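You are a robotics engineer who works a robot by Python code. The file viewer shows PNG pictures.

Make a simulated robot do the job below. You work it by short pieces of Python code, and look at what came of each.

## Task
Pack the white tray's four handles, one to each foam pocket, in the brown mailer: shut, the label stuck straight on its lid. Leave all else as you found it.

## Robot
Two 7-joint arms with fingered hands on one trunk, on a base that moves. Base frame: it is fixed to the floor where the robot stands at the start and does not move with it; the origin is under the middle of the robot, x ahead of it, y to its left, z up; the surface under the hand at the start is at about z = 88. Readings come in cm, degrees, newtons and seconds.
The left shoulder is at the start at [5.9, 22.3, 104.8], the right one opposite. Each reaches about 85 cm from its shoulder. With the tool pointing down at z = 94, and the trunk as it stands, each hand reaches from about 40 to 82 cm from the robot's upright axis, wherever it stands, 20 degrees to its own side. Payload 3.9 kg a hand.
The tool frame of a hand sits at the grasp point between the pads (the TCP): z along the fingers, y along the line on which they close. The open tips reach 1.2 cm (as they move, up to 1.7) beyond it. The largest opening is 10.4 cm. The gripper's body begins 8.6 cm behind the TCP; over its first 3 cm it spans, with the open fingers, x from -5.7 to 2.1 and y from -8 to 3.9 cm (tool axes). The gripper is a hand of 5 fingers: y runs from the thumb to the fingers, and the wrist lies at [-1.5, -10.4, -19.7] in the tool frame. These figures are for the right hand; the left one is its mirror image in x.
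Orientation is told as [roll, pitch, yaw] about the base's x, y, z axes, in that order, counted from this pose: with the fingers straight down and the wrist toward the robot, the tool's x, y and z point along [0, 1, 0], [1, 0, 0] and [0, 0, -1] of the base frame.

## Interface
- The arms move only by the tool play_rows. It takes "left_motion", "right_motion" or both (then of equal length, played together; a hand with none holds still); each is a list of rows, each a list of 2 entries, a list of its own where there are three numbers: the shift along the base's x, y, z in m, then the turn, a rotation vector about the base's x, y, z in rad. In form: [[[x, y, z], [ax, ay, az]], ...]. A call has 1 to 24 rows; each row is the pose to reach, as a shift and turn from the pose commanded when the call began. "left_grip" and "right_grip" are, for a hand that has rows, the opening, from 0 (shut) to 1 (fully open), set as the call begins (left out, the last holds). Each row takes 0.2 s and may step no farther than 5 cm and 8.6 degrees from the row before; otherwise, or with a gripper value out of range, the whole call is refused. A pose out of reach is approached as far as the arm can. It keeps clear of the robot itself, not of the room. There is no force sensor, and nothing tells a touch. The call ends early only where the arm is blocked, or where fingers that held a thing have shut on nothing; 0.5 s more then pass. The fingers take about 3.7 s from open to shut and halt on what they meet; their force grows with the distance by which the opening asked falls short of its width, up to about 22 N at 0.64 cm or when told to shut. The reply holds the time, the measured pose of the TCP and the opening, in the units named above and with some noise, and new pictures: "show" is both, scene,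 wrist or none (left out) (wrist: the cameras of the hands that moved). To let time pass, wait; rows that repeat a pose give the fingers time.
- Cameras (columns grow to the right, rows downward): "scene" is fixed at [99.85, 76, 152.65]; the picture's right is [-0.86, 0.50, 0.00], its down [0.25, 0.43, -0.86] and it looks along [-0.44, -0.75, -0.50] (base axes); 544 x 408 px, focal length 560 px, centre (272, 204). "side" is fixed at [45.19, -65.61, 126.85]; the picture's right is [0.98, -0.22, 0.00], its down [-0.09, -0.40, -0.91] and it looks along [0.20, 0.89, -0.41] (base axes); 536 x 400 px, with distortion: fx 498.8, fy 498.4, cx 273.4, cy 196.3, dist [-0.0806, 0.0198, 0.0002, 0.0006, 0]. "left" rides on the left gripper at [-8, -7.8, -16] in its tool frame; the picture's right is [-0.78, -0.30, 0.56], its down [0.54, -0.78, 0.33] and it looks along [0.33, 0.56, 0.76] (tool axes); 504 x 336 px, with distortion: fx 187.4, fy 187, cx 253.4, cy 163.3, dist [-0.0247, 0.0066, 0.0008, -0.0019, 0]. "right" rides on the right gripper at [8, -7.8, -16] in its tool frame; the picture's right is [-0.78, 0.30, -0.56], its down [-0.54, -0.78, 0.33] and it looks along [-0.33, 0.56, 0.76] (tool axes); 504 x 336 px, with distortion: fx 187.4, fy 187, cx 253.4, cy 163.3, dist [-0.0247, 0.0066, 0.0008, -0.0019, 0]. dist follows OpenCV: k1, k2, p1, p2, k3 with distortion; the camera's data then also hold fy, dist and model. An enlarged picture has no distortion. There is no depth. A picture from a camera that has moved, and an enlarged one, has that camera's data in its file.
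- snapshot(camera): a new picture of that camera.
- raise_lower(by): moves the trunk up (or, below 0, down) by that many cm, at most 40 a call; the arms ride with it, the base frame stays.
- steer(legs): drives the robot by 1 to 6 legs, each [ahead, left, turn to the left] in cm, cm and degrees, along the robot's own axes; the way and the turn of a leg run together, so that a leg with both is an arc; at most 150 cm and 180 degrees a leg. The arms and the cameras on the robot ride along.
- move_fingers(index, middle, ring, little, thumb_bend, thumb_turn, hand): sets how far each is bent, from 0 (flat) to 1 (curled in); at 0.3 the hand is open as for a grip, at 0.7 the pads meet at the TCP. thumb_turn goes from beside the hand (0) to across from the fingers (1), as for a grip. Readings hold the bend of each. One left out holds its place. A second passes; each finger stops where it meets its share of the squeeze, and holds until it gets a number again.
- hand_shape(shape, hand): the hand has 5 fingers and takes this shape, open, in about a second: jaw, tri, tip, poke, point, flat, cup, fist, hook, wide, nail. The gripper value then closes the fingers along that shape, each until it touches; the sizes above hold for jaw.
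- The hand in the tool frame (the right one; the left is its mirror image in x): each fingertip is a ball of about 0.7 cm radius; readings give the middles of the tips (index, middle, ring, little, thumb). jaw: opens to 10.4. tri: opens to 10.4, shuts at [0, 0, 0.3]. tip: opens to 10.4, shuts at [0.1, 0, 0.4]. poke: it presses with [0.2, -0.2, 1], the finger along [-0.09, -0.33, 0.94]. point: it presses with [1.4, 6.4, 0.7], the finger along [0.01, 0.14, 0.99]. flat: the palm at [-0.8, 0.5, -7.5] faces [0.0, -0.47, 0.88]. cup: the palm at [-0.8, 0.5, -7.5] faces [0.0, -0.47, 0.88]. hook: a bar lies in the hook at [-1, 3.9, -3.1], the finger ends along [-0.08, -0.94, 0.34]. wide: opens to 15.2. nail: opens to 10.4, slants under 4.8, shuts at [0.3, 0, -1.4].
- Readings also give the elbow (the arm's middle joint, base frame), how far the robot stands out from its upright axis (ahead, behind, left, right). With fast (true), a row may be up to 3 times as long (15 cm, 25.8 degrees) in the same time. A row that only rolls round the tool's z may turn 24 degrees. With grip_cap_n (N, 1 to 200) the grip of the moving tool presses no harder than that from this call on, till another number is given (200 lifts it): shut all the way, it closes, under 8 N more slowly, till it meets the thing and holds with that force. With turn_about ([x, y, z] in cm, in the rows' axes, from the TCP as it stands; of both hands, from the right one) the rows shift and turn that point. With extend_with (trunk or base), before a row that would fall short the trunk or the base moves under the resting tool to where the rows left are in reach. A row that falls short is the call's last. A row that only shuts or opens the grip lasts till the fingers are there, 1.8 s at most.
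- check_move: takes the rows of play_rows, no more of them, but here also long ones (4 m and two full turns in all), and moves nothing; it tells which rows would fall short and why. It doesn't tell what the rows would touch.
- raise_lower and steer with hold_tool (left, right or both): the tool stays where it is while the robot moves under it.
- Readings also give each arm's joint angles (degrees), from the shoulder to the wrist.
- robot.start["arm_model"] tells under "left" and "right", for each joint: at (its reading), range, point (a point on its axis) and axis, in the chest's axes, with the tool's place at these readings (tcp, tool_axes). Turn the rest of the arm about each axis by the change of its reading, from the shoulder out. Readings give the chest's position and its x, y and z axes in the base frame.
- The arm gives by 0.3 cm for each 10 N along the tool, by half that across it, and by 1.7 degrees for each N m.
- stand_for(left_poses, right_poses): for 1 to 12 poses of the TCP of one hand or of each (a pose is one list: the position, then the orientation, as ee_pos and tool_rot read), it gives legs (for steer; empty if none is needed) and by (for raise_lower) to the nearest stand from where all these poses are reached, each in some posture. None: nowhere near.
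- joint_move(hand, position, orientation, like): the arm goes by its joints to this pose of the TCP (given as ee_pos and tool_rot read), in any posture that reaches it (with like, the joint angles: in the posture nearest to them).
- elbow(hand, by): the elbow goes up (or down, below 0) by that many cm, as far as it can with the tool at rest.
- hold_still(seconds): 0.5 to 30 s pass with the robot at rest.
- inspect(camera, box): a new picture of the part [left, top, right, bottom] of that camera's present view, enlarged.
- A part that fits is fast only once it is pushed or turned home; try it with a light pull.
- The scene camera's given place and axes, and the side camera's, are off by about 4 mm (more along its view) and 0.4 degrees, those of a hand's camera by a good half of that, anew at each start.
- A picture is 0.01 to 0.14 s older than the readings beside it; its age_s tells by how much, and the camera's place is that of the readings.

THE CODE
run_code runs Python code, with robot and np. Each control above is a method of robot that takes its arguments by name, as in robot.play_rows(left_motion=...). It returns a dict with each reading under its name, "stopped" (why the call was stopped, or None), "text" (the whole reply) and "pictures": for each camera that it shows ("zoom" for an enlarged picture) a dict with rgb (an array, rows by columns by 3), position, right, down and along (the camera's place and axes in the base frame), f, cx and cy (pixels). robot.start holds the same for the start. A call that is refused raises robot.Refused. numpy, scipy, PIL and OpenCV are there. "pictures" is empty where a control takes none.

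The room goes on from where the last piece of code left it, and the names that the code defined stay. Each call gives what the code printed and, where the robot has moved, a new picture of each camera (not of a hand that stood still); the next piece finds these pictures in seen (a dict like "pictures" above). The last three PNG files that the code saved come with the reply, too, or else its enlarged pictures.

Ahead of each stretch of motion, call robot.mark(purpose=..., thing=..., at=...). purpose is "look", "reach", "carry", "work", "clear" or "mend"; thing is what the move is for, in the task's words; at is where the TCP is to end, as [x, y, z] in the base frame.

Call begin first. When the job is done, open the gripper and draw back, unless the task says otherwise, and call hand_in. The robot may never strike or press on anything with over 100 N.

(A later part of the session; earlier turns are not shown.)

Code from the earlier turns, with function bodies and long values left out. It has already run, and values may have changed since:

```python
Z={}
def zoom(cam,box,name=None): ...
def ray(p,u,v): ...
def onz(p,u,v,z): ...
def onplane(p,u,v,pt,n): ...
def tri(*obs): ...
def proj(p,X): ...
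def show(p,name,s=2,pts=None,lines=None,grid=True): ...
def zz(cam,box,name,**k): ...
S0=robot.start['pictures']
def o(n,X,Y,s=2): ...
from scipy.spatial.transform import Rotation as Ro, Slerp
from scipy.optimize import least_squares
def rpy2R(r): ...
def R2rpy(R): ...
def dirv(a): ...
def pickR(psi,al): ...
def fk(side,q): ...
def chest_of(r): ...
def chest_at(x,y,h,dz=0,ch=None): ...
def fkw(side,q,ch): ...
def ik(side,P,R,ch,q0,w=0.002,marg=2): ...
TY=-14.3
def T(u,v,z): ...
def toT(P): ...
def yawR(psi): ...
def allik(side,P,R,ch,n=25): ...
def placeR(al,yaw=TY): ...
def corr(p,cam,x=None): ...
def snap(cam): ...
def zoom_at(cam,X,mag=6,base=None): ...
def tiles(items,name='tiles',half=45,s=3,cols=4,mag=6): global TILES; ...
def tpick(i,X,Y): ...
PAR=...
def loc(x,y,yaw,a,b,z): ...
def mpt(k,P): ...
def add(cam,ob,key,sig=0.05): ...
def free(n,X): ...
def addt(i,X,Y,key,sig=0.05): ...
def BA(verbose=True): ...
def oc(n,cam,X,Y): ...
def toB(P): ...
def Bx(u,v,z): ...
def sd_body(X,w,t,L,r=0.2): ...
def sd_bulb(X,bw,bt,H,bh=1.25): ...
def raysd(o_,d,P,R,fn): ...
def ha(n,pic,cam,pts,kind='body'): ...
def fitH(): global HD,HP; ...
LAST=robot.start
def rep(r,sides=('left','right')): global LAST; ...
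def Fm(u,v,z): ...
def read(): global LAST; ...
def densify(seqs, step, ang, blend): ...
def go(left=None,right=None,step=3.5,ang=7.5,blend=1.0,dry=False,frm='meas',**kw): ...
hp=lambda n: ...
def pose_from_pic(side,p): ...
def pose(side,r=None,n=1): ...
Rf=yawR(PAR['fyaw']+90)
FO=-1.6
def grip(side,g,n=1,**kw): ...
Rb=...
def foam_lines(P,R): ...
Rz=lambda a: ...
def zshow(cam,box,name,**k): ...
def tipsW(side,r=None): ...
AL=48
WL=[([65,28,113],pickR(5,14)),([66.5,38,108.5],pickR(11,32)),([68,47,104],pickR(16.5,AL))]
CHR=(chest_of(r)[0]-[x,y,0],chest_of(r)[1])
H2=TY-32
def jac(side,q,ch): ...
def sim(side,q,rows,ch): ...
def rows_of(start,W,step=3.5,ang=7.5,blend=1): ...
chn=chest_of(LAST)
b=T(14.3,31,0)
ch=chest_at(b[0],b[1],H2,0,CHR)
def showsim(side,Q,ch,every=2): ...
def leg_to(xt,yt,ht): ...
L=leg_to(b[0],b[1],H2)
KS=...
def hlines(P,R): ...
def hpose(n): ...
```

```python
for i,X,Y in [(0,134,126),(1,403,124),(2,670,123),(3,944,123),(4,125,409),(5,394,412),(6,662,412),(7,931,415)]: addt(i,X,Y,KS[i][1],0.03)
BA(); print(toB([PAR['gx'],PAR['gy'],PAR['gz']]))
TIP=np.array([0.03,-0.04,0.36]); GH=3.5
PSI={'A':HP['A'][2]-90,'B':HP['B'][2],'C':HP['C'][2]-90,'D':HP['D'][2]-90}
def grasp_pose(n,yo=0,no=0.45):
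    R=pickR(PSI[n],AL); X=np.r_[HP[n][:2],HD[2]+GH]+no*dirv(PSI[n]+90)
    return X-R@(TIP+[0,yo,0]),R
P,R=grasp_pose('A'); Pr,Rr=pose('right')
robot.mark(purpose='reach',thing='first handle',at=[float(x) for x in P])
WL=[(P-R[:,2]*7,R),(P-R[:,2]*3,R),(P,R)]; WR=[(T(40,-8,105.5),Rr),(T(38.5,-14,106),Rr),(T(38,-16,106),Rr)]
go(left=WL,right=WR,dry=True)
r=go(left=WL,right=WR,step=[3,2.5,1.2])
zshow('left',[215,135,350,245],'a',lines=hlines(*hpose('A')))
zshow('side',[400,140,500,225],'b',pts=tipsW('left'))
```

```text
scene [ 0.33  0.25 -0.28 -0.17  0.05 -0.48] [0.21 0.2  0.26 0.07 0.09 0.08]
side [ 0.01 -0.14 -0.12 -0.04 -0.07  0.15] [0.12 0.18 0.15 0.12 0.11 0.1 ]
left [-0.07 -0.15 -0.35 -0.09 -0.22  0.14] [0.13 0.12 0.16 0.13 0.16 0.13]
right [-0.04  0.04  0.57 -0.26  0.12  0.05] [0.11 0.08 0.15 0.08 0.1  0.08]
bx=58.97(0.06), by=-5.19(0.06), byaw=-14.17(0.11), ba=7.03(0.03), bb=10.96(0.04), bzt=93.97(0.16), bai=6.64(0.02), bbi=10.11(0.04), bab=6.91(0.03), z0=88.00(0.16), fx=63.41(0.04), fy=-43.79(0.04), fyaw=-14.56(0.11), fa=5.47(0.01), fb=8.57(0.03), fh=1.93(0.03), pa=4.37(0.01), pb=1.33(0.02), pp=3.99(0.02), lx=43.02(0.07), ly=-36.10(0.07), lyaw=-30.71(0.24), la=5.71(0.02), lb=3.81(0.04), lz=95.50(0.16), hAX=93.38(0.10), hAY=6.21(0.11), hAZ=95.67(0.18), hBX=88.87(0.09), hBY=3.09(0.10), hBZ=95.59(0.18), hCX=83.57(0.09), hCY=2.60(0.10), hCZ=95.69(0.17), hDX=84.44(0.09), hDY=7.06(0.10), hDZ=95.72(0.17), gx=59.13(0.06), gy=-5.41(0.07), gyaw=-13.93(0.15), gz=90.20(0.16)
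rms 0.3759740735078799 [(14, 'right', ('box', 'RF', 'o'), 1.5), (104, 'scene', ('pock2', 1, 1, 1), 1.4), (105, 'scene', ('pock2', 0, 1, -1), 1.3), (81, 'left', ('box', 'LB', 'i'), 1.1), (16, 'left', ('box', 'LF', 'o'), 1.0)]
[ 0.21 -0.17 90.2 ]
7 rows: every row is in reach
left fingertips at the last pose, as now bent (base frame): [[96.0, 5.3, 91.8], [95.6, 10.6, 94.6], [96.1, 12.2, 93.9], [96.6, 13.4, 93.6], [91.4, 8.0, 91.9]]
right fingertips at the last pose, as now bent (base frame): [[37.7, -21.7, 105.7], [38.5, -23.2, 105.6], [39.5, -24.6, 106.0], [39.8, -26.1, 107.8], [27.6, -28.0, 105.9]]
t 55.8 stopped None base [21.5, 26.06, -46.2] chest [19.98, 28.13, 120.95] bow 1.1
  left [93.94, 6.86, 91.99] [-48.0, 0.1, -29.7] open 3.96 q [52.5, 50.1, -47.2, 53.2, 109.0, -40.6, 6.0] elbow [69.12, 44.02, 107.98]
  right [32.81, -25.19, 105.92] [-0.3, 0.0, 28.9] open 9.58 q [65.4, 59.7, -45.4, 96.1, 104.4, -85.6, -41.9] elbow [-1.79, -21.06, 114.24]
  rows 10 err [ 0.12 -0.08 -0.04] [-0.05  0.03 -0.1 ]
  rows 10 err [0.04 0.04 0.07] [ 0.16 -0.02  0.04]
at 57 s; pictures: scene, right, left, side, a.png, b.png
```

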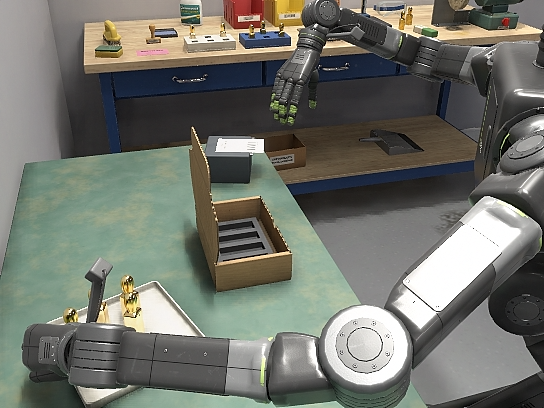

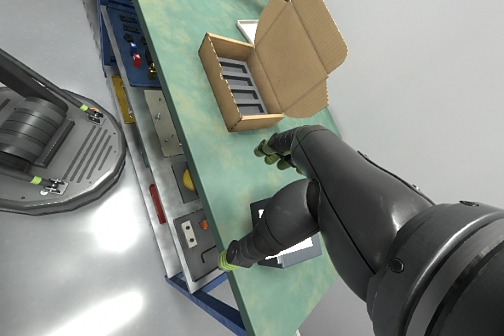

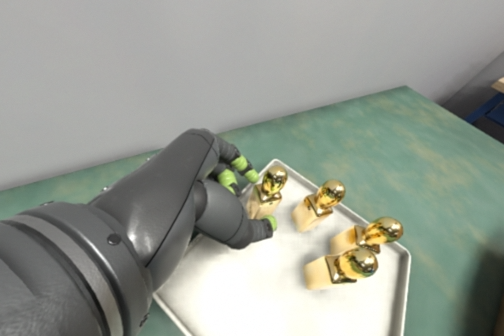

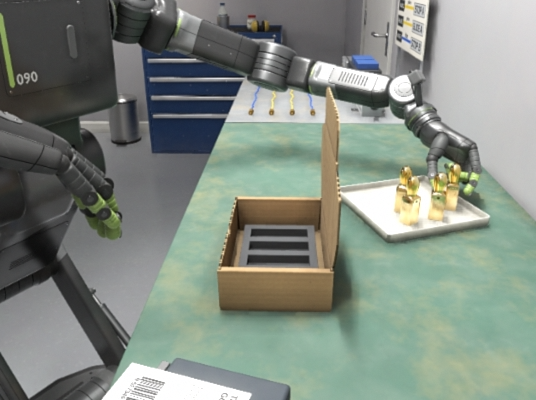

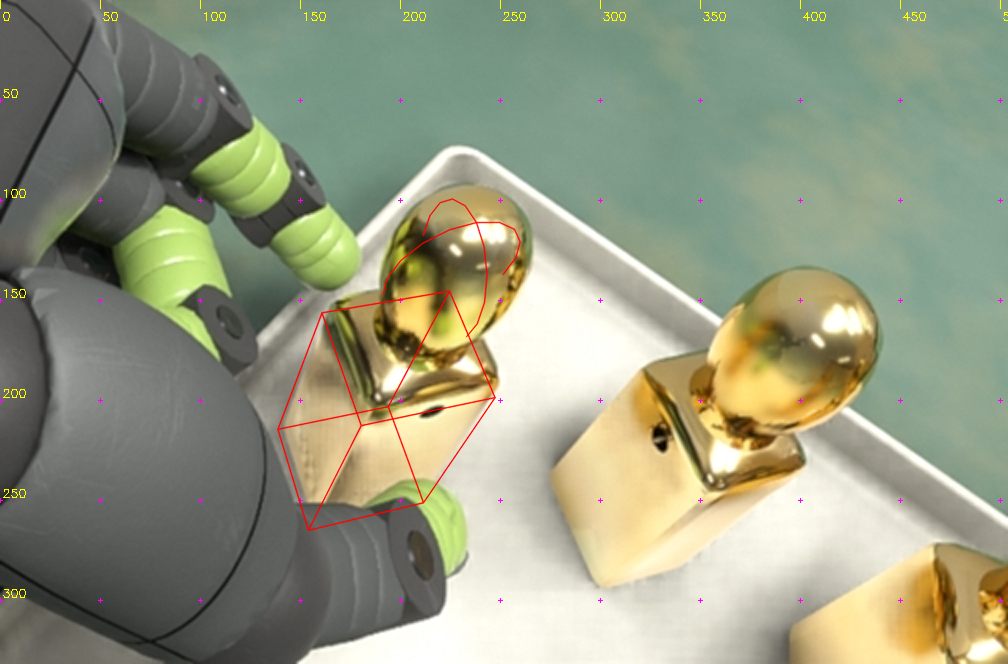

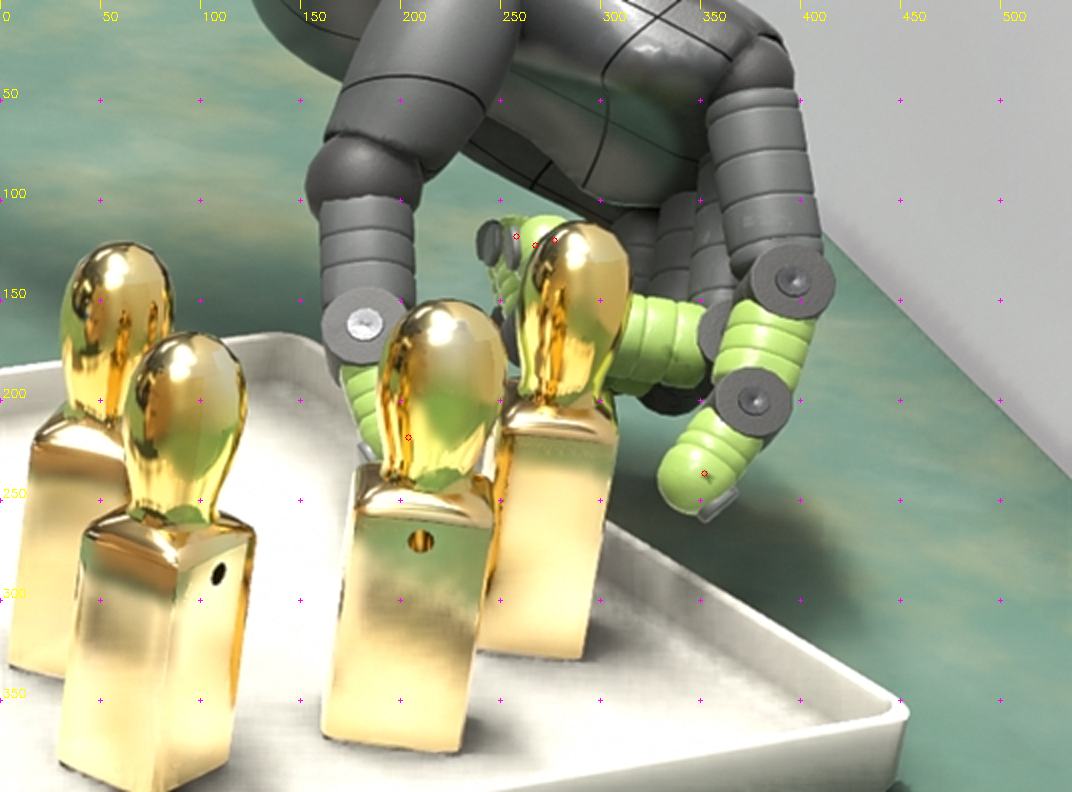

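```python
r=grip('left',0.0,grip_cap_n=200)
P,R=pose('left'); Ph,Rh=hpose('A'); INH=(R.T@(Ph-P),R.T@Rh)
def held(): 
    P,R=pose('left'); return P+R@INH[0],R@INH[1]
zshow('left',[215,135,350,245],'a',lines=hlines(*held()))
def Gm(u,v,z): return loc(PAR['gx'],PAR['gy'],PAR['gyaw'],u,v,z)
if 1.6<r['left_opening']<2.4:
    robot.mark(purpose='carry',thing='first handle',at=[float(x) for x in Gm(0.5,-2,91.3)])
    r=go(left=[(P+[0,0,2],R),(P+[0.3,1.5,7],R)],step=[1.2,2.5]); print(r['left_fingertips'])
    zshow('left',[215,135,350,245],'b',lines=hlines(*held()))
    zshow('side',[410,110,510,195],'c',lines=hlines(*held()))
```

```text
t 60.9 stopped None base [21.5, 26.06, -46.2] chest [19.98, 28.12, 120.95] bow 1.1
  left [93.93, 6.85, 91.99] [-48.0, 0.2, -29.7] open 1.55 q [52.5, 50.1, -47.2, 53.2, 109.0, -40.6, 6.0] elbow [69.12, 44.02, 107.98]
  tips [[0.01, 1.39, 0.45], [0.9, -0.39, -5.26], [2.58, -0.69, -6.05], [3.63, -0.85, -6.58], [0.07, -1.72, 0.32]] [0.64, 0.96, 0.98, 1.0, 0.63, 1.0]
at 62 s; pictures: scene, left, side, a.png
```

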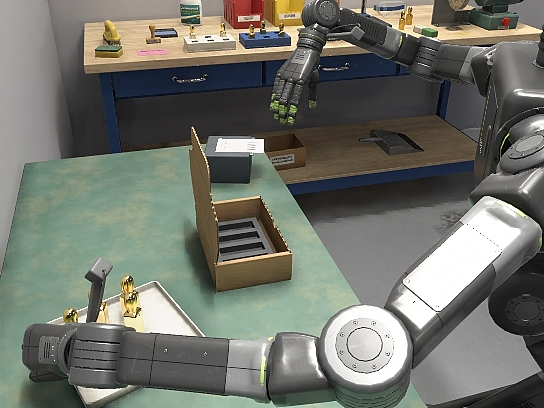

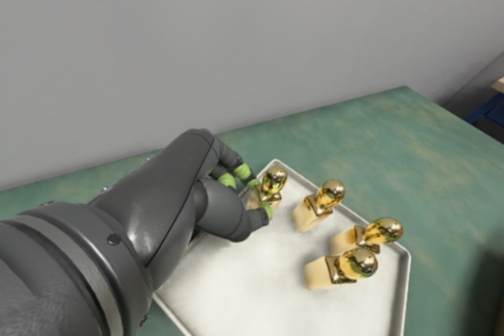

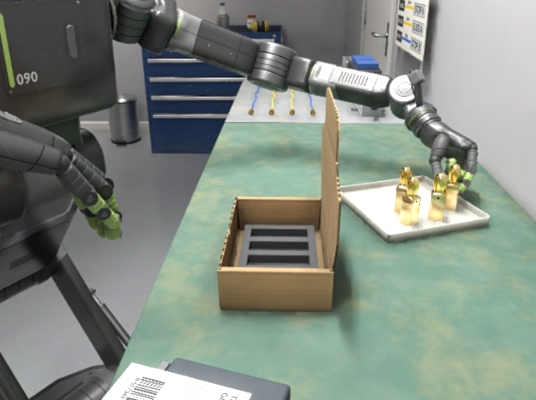

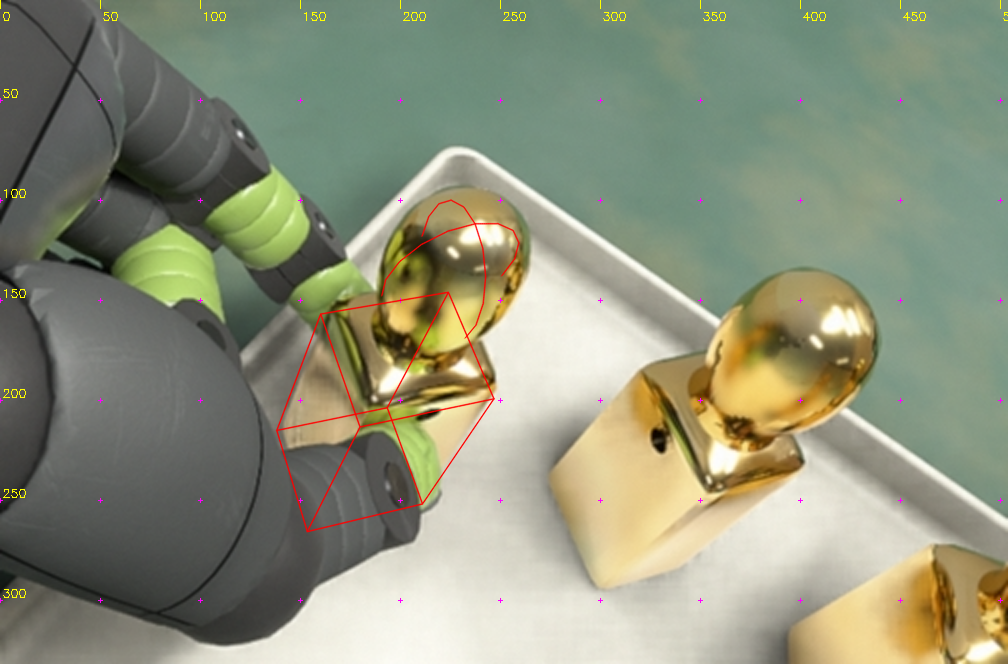

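```python
robot.mark(purpose='carry',thing='first handle',at=[float(x) for x in Gm(0.5,-2,91.3)])
r=go(left=[(P+[0,0,2],R),(P+[0.3,2,8],R)],step=[1.2,2.5]); print(r['left_fingertips'])
zshow('left',[215,135,350,245],'b',lines=hlines(*held()))
zshow('side',[410,105,510,190],'c',lines=hlines(*held()))
def place_pose(j,dz,tilt=0,dv=0,du=0):
    # handle pose in pocket j (0 = left), dz above seated
    Rt=placeR(AL,PAR['gyaw']); Rh=Rt@INH[1]; G=Rz(PAR['gyaw']); Rh=G@np.round(G.T@Rh)
    hz=abs(Rh[2,0])*HD[0]+abs(Rh[2,1])*HD[1]
    Ph=Gm(HD[3]/2+du,(1.5-j)*PAR['pp']+dv,PAR['gz']-1.3+hz+dz)
    Rh=Ro.from_rotvec(np.radians(tilt)*G[:,0]).as_matrix()@Rh
    R=Rh@INH[1].T; return Ph-R@INH[0],R
def carry_W(j,dz=1.9,tilt=0):
    Pp,Rp=place_pose(j,dz,tilt); v=toB(Pp)[1]
    return [(T(82,36,102.5),pickR(-50,36)),(T(70,36,102),pickR(-76,18)),(T(57.5,33,100.5),placeR(87)),(Bx(-1,13,99.5),placeR(62)),(Bx(-0.6,min(v+1,6),98),Rp),(Pp+[0,0,2],Rp),(Pp,Rp)]
W=carry_W(2); print(toB(W[-1][0]))
go(left=W,dry=True)
showsim('left',sim('left',r['left_joint angles'],rows_of(pose('left'),W),chest_of(r)),chest_of(r),2)
```

```text
t 64.3 stopped None base [21.5, 26.06, -46.2] chest [20.03, 28.14, 120.95] bow 1.2
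  left [94.17, 8.92, 100.12] [-47.9, 0.3, -29.7] open 1.47 q [57.4, 57.3, -47.3, 62.0, 105.0, -45.8, 16.6] elbow [69.6, 47.18, 111.31]
  rows 6 err [-0.    0.26 -0.05] [ 0.06 -0.01  0.04]
[[0.01, 1.39, 0.45], [0.74, -0.38, -5.9], [2.53, -0.39, -6.5], [3.75, -0.51, -7.0], [-0.02, -1.71, 0.27]]
[ 0.69 -2.36 92.68]
23 rows: every row is in reach
left fingertips at the last pose, as now bent (base frame): [[59.0, -9.2, 92.4], [55.8, -6.7, 97.6], [56.7, -6.8, 99.2], [57.3, -6.7, 100.4], [59.6, -6.1, 92.4]]
[ 57.  58. -47.  62. 106. -48.  13.] tcp [ 88.  33. 100.] elb [ 56.  63. 112.] wr [ 83.  50. 113.]
[ 58.  63. -46.  68. 108. -58.   5.] tcp [ 84.  35. 102.] elb [ 55.  66. 113.] wr [ 82.  52. 116.]
[ 57.  68. -47.  79. 108. -63.  -1.] tcp [ 79.  36. 102.] elb [ 53.  68. 114.] wr [ 79.  52. 118.]
[ 55.  73. -47.  91. 107. -64.  -6.] tcp [ 73.  36. 102.] elb [ 52.  70. 116.] wr [ 74.  50. 120.]
[ 54.  77. -48. 104. 104. -63.  -9.] tcp [ 68.  35. 102.] elb [ 51.  72. 116.] wr [ 69.  48. 120.]
[ 53.  79. -48. 117.  99. -60. -12.] tcp [ 63.  34. 101.] elb [ 50.  72. 117.] wr [ 64.  46. 120.]
[ 53.  78. -49. 128.  89. -60. -11.] tcp [ 58.  32. 101.] elb [ 51.  72. 117.] wr [ 58.  43. 120.]
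[ 55.  66. -53. 135.  64. -66.   2.] tcp [ 57.  27. 100.] elb [ 54.  67. 113.] wr [ 53.  38. 119.]
[ 57.  51. -60. 134.  41. -76.   8.] tcp [57. 21. 99.] elb [ 56.  60. 109.] wr [ 49.  31. 117.]
[ 59.  37. -66. 127.  28. -81.   8.] tcp [58. 14. 99.] elb [ 57.  52. 107.] wr [ 47.  25. 115.]
[ 60.  27. -71. 117.  19. -80.   8.] tcp [58.  8. 97.] elb [ 57.  47. 106.] wr [ 46.  19. 113.]
[ 57.  26. -74. 111.  13. -74.   8.] tcp [59.  7. 93.] elb [ 56.  46. 104.] wr [ 47.  18. 108.]
[ 57.  26. -74. 111.  13. -74.   8.] tcp [59.  7. 93.] elb [ 56.  46. 104.] wr [ 47.  18. 108.]
at 66 s; pictures: scene, left, side, b.png, c.png
```

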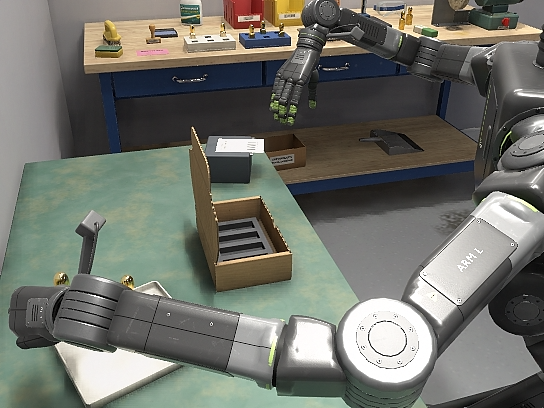

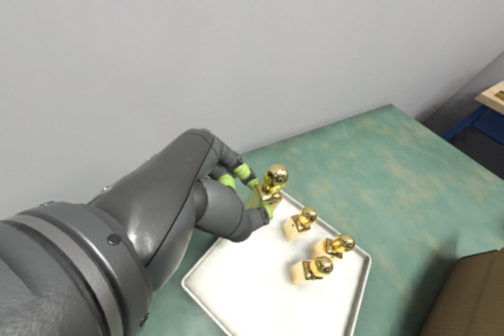

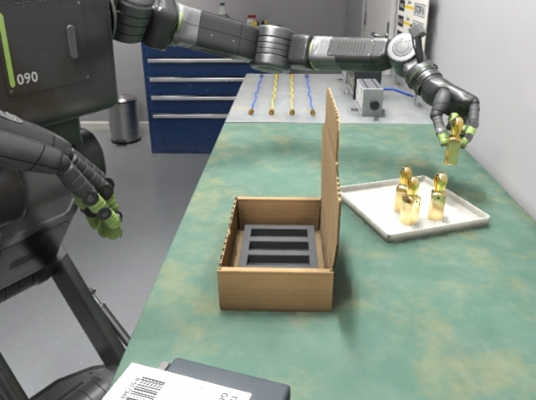

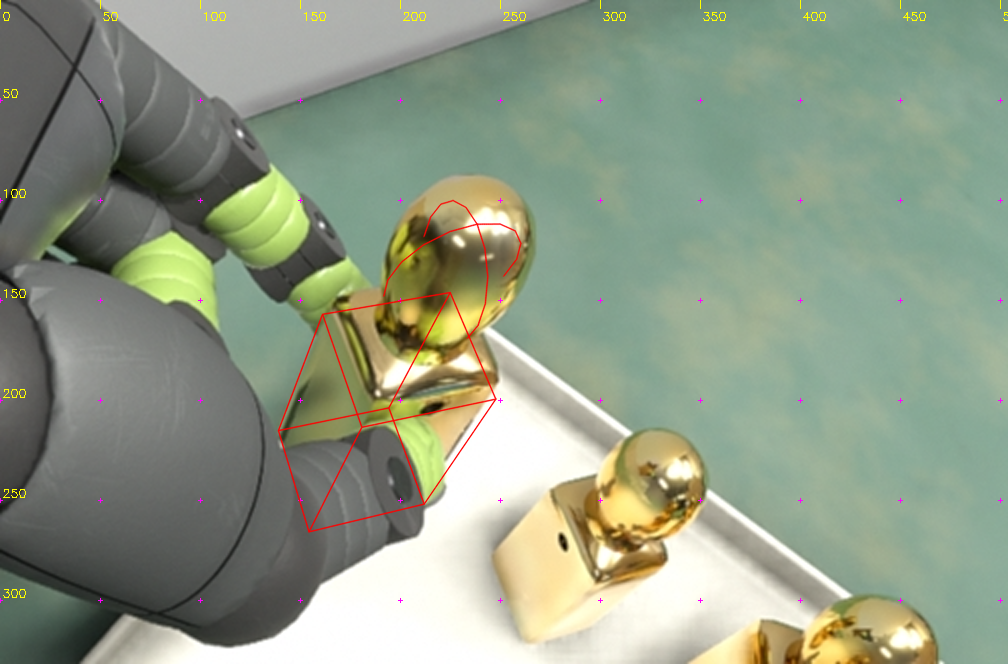

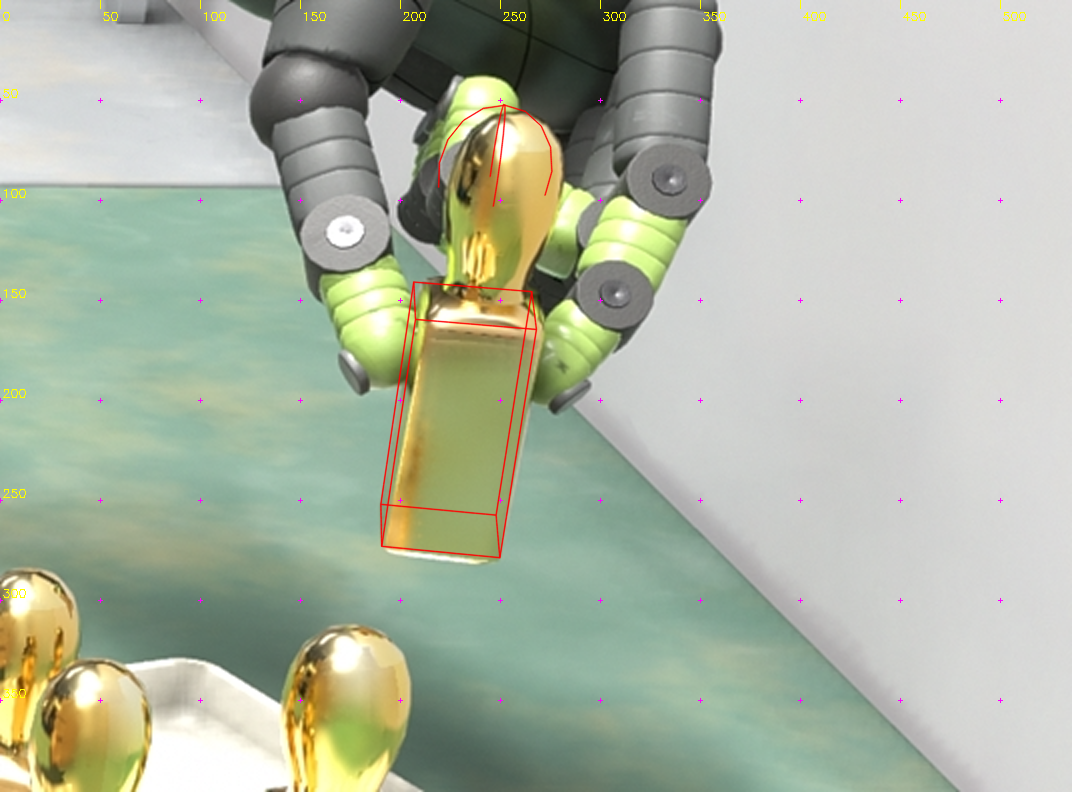

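```python
r=go(left=carry_W(2,2.4),step=[3.5,3.5,3.5,3.5,3.5,2.5,1.5]); print(r['left_fingertips'])
def look_held():
    Ph,Rh=held(); L=hlines(Ph,Rh); C=Ph+Rh[:,2]*4.2
    for cam,n in (('side','a'),('scene','b')):
        p=zoom_at(cam,C,5.5,S0[cam]); Z[n]=p; show(corr(p,cam),n,lines=L)
    zshow('left',[215,135,350,245],'c',lines=L)
look_held()
```

```text
t 74.7 stopped None base [21.5, 26.06, -46.2] chest [20.03, 27.98, 120.82] bow 1.1
  left [58.97, -7.79, 93.21] [42.0, 0.2, -103.8] open 1.4 q [58.3, 26.1, -75.2, 111.5, 14.1, -75.1, 9.7] elbow [65.9, 30.84, 104.76]
  rows 24 err [-0.18  0.02 -0.04] [-0.21 -0.03  0.08]
[[0.01, 1.39, 0.45], [0.74, -0.38, -5.9], [2.53, -0.39, -6.5], [3.75, -0.51, -7.0], [-0.02, -1.71, 0.27]]
at 77 s; pictures: scene, left, side, a.png, b.png, c.png
```

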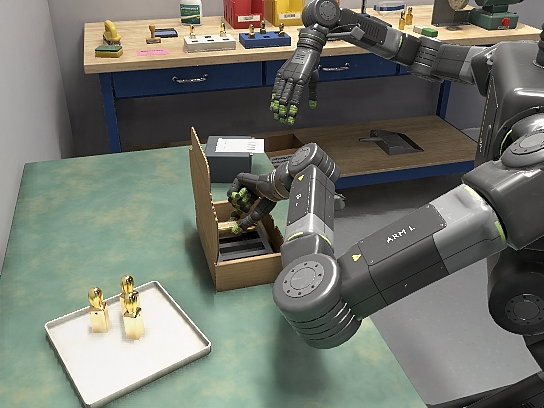

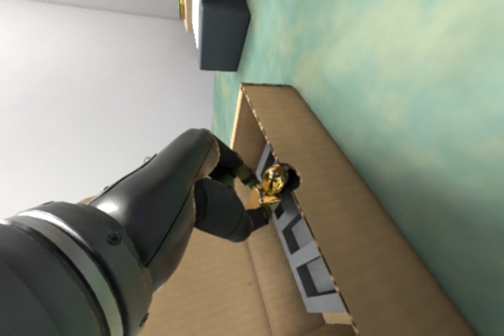

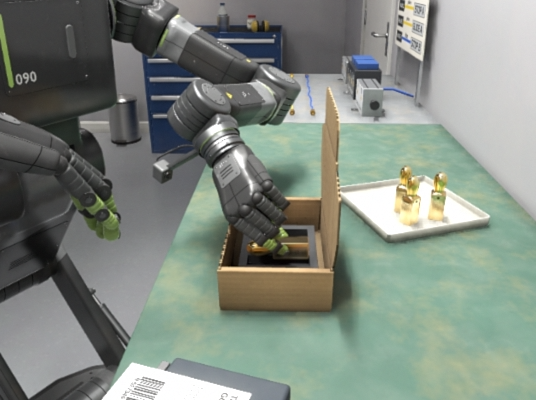

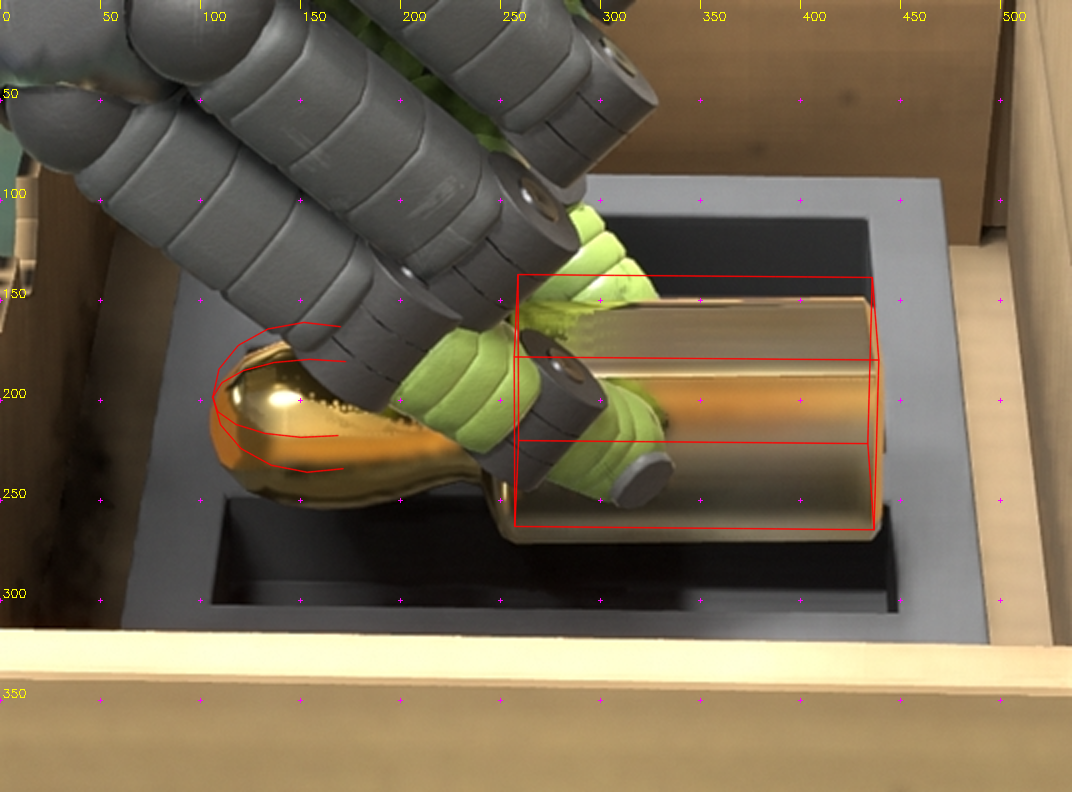

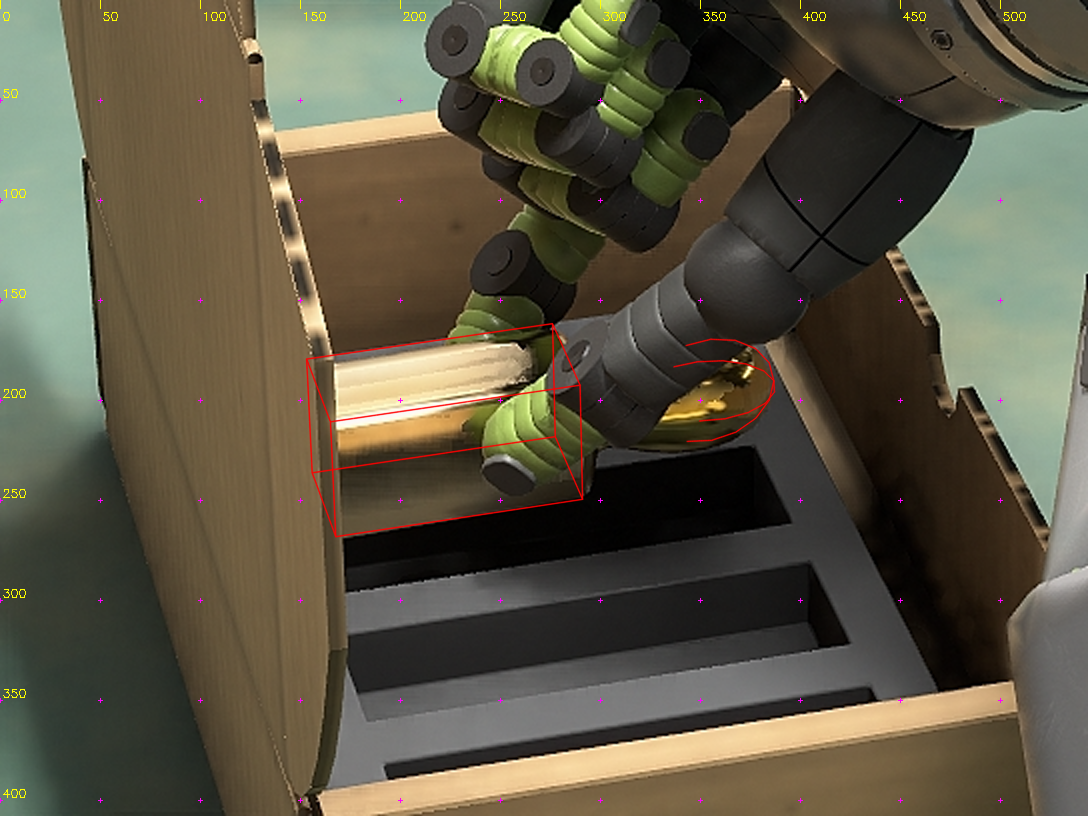

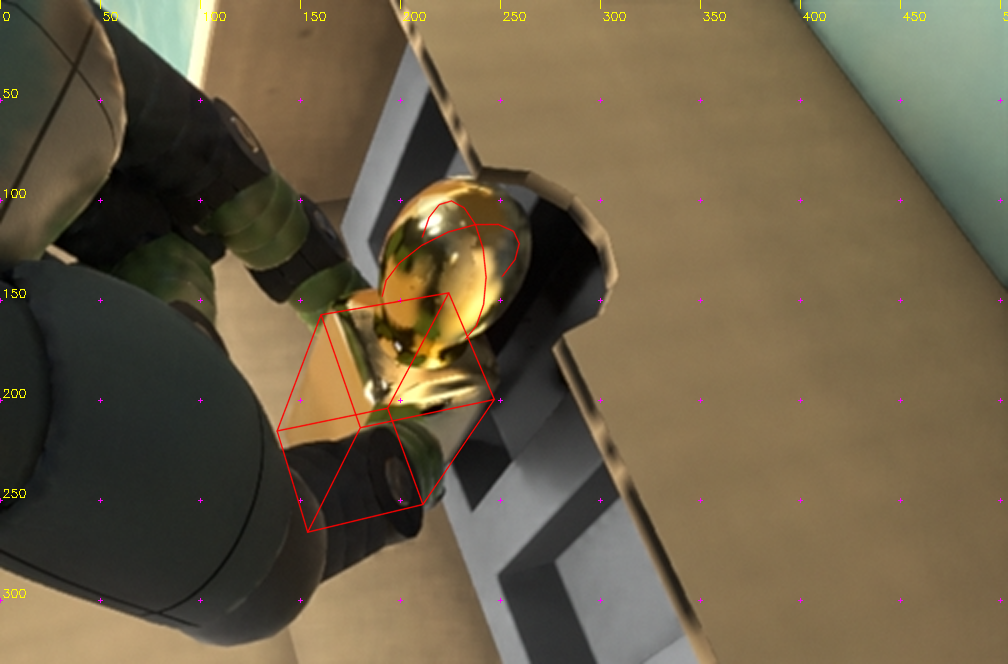

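```python
def fit_held(obs):
    global INH
    Ph,Rh=held(); C=Ph+Rh[:,2]*HD[3]/2
    rays=[(ray(*oc(n,{'a':'side','b':'scene','c':'left'}[n],*P)),k,0.06 if n=='c' else 0.03) for n,k,pts in obs for P in pts]
    def ps(x):
        R=Ro.from_rotvec(x[3:]/10).as_matrix()@Rh; return C+x[:3]-R[:,2]*HD[3]/2,R
    def f(x):
        P,R=ps(x)
        return np.r_[[raysd(o_,d,P,R,(lambda X:sd_body(X,HD[0],HD[1],5.0)) if k=='body' else (lambda X:sd_bulb(X,HD[4],HD[5],HD[3])))/sg for (o_,d),k,sg in rays],x[:3]/0.3,x[3:]/0.6]
    s=least_squares(lambda y:f(y-1),np.ones(6),diff_step=1e-2,loss='soft_l1',f_scale=1.5); Ph,Rh=ps(s.x-1)
    print('res',s.fun[:-6].round(1))
    P,R=pose('left'); INH=(R.T@(Ph-P),R.T@Rh)
    G=Rz(PAR['gyaw']); C=Ph+Rh[:,2]*HD[3]/2
    print('centre in foam frame',G.T@(C-Gm(0,0,0)),'rot',np.degrees(Ro.from_matrix(G.T@Rh@np.round(G.T@Rh).T).as_rotvec()))
fit_held([('a','body',[(660,298),(860,297),(525,543),(865,541),(884,450)]),('a','bulb',[(210,425),(330,509),(275,345)]),('b','body',[(350,535),(570,496)]),('b','bulb',[(775,380),(700,449)]),('c','bulb',[(478,177),(532,245),(385,250)]),('c','body',[(280,420),(320,325),(496,385),(450,460)])])
P,R=pose('left'); Pp,Rp=place_pose(2,2.4); print(toB(Pp)-toB(P),np.degrees(Rz(TY).T@Ro.from_matrix(Rp@R.T).as_rotvec()),toB(tipsW('left')))
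```

```text
res [ 0.8  0.  -0.3  0.9  2.7 -0.2  0.6  0.2  0.7 -0.8  2.5  0.   1.1  1.2 -0.1  2.9  0.9  0.8  0.8]
centre in foam frame [-0.2  -2.26 92.3 ] rot [ 1.1  -0.45  2.03]
[0.21 0.26 0.22] [-1.1   0.44 -2.03] [[  0.82  -3.78  92.82]
 [ -2.9   -2.03  98.02]
 [ -1.97  -2.01  99.66]
 [ -1.4   -1.89 100.85]
 [  0.66  -0.69  92.93]]
at 80 s; pictures: none, as the robot has not moved
```

```python
r=go(left=[place_pose(2,1.7),place_pose(2,0.45)],step=0.5,blend=0.3); print(r['left_fingertips'])
look_held()
```

```text
t 83.2 stopped None base [21.5, 26.06, -46.2] chest [20.02, 27.99, 120.82] bow 1.1
  left [59.29, -7.55, 91.49] [41.7, -0.9, -105.9] open 1.39 q [56.3, 28.1, -75.7, 111.1, 12.9, -69.9, 9.2] elbow [65.72, 32.05, 104.22]
  rows 5 err [-0.02 -0.11 -0.04] [ 0.13 -0.06 -0.11]
[[0.01, 1.39, 0.45], [0.74, -0.38, -5.9], [2.53, -0.39, -6.5], [3.75, -0.51, -7.0], [-0.02, -1.71, 0.27]]
at 85 s; pictures: scene, left, side, a.png, b.png, c.png
```

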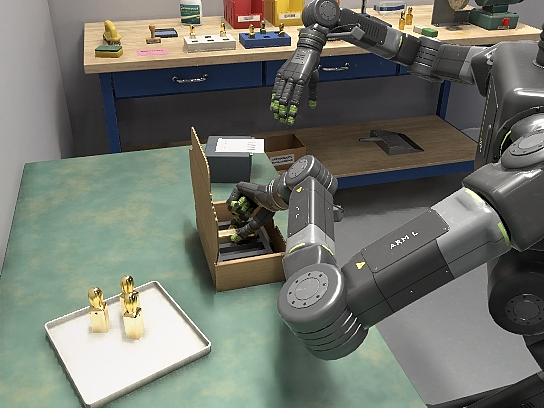

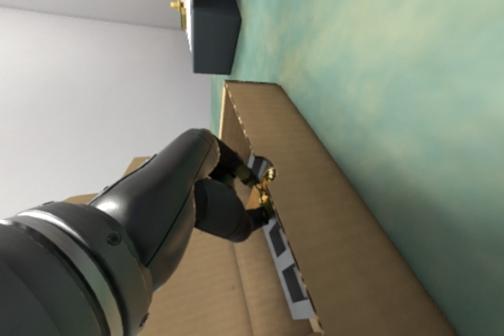

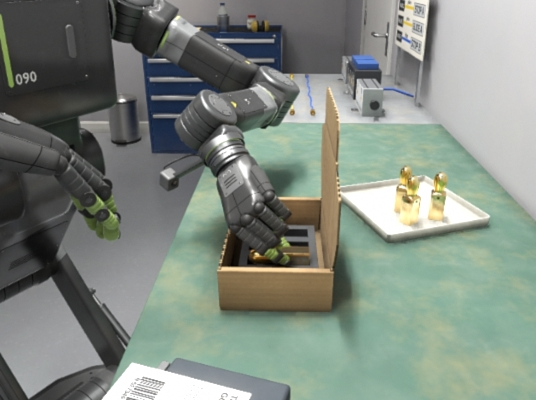

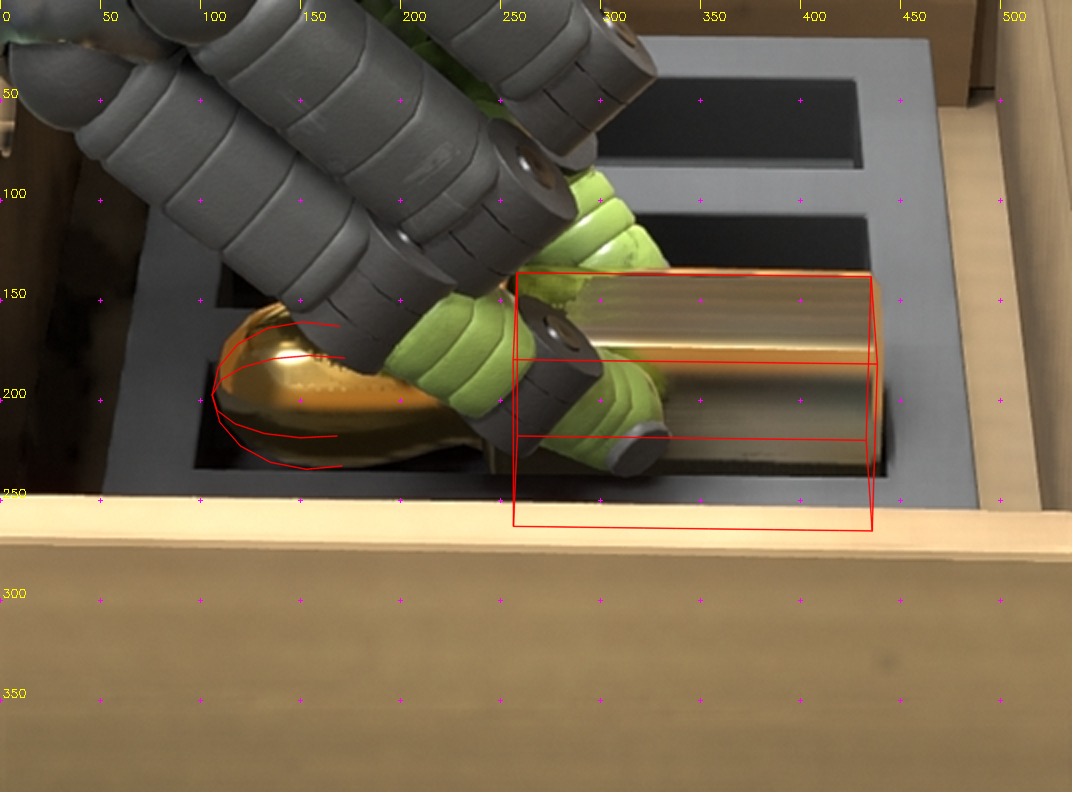

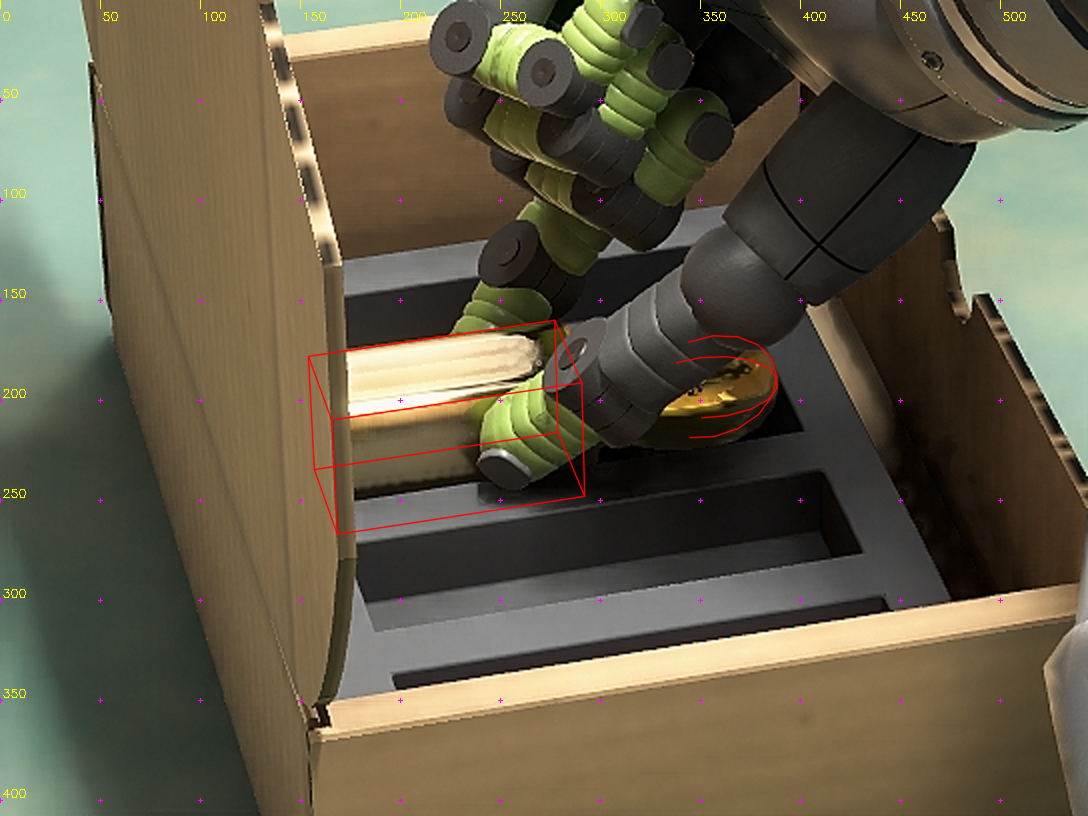

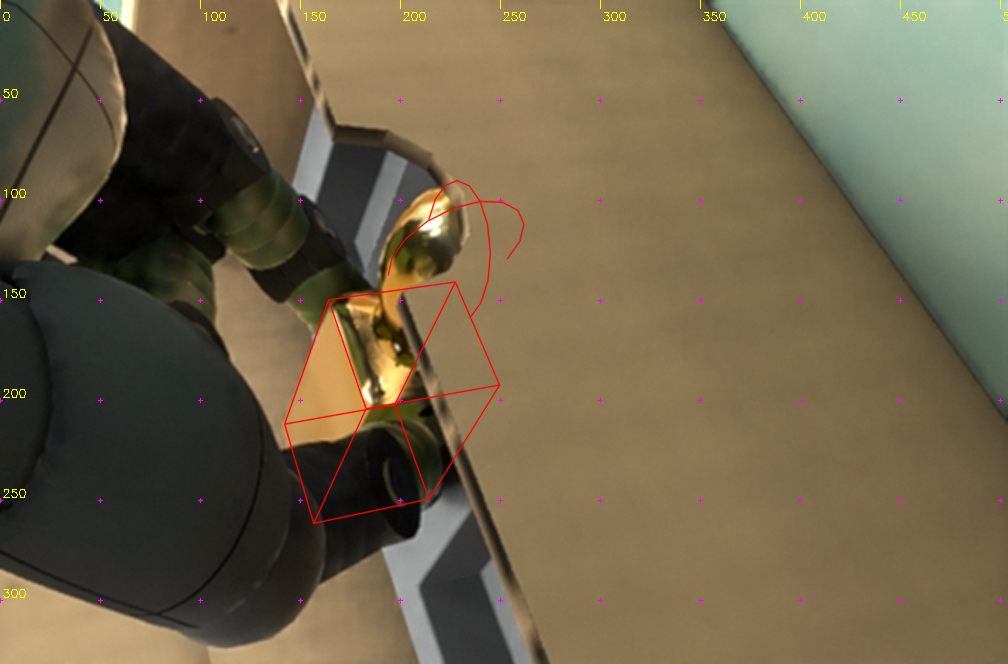

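```python
INH_A=INH
robot.mark(purpose='clear',thing='first handle',at=[float(x) for x in Bx(-0.6,-1,97.5)])
r=grip('left',0.27)
def back_W(n,no=0.45):
    P,R=pose('left'); v=toB(P)[1]; Pg,Rg=grasp_pose(n,no=no)
    return [(P+[0,0,3],R),(Bx(-0.6,min(v+1,6),97.5),R),(Bx(-1,13,99),placeR(62)),(T(57.5,33,99.5),placeR(87)),(T(70,37,99),pickR(-76,20)),(Pg-Rg[:,2]*7.5,Rg),(Pg-Rg[:,2]*3,Rg),(Pg,Rg)]
W=back_W('D')
robot.mark(purpose='reach',thing='second handle',at=[float(x) for x in W[-1][0]])
r=go(left=W[:-2],step=[2,3.5,3.8,3.8,3.8,3.5],left_grip=0.36)
p=zoom_at('scene',Gm(0,0,90.5),6,S0['scene']); show(p,'a',s=1,grid=False)
p=zoom_at('side',Gm(0,0,90.5),5,S0['side']); show(p,'b',s=1,grid=False)
zshow('left',[215,135,395,275],'c',lines=sum([hlines(*hpose(n)) for n in 'BCD'],[]))
```

```text
t 87.0 stopped None base [21.5, 26.06, -46.2] chest [20.0, 28.0, 120.82] bow 1.1
  left [59.24, -7.57, 91.47] [41.7, -0.9, -105.9] open 3.15 q [56.3, 28.0, -75.7, 111.0, 12.9, -70.0, 9.2] elbow [65.72, 32.05, 104.22]
  tips [[0.04, 2.24, 0.45], [0.8, -0.29, -5.01], [2.58, -0.75, -5.77], [3.55, -0.74, -6.39], [0.02, -2.29, 0.36]] [0.59, 0.95, 0.96, 0.98, 0.58, 1.0]
t 93.3 stopped None base [21.5, 26.06, -46.2] chest [20.05, 28.22, 121.06] bow 1.1
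  left [88.85, 11.63, 97.19] [-47.9, 0.2, -42.2] open 3.81 q [52.3, 62.0, -50.1, 65.9, 121.1, -49.4, -0.6] elbow [69.03, 50.09, 111.4]
  rows 22 err [ 0.25  0.05 -0.11] [-0.04  0.1   0.28]
at 94 s; pictures: scene, left, side, a.png, b.png, c.png
```

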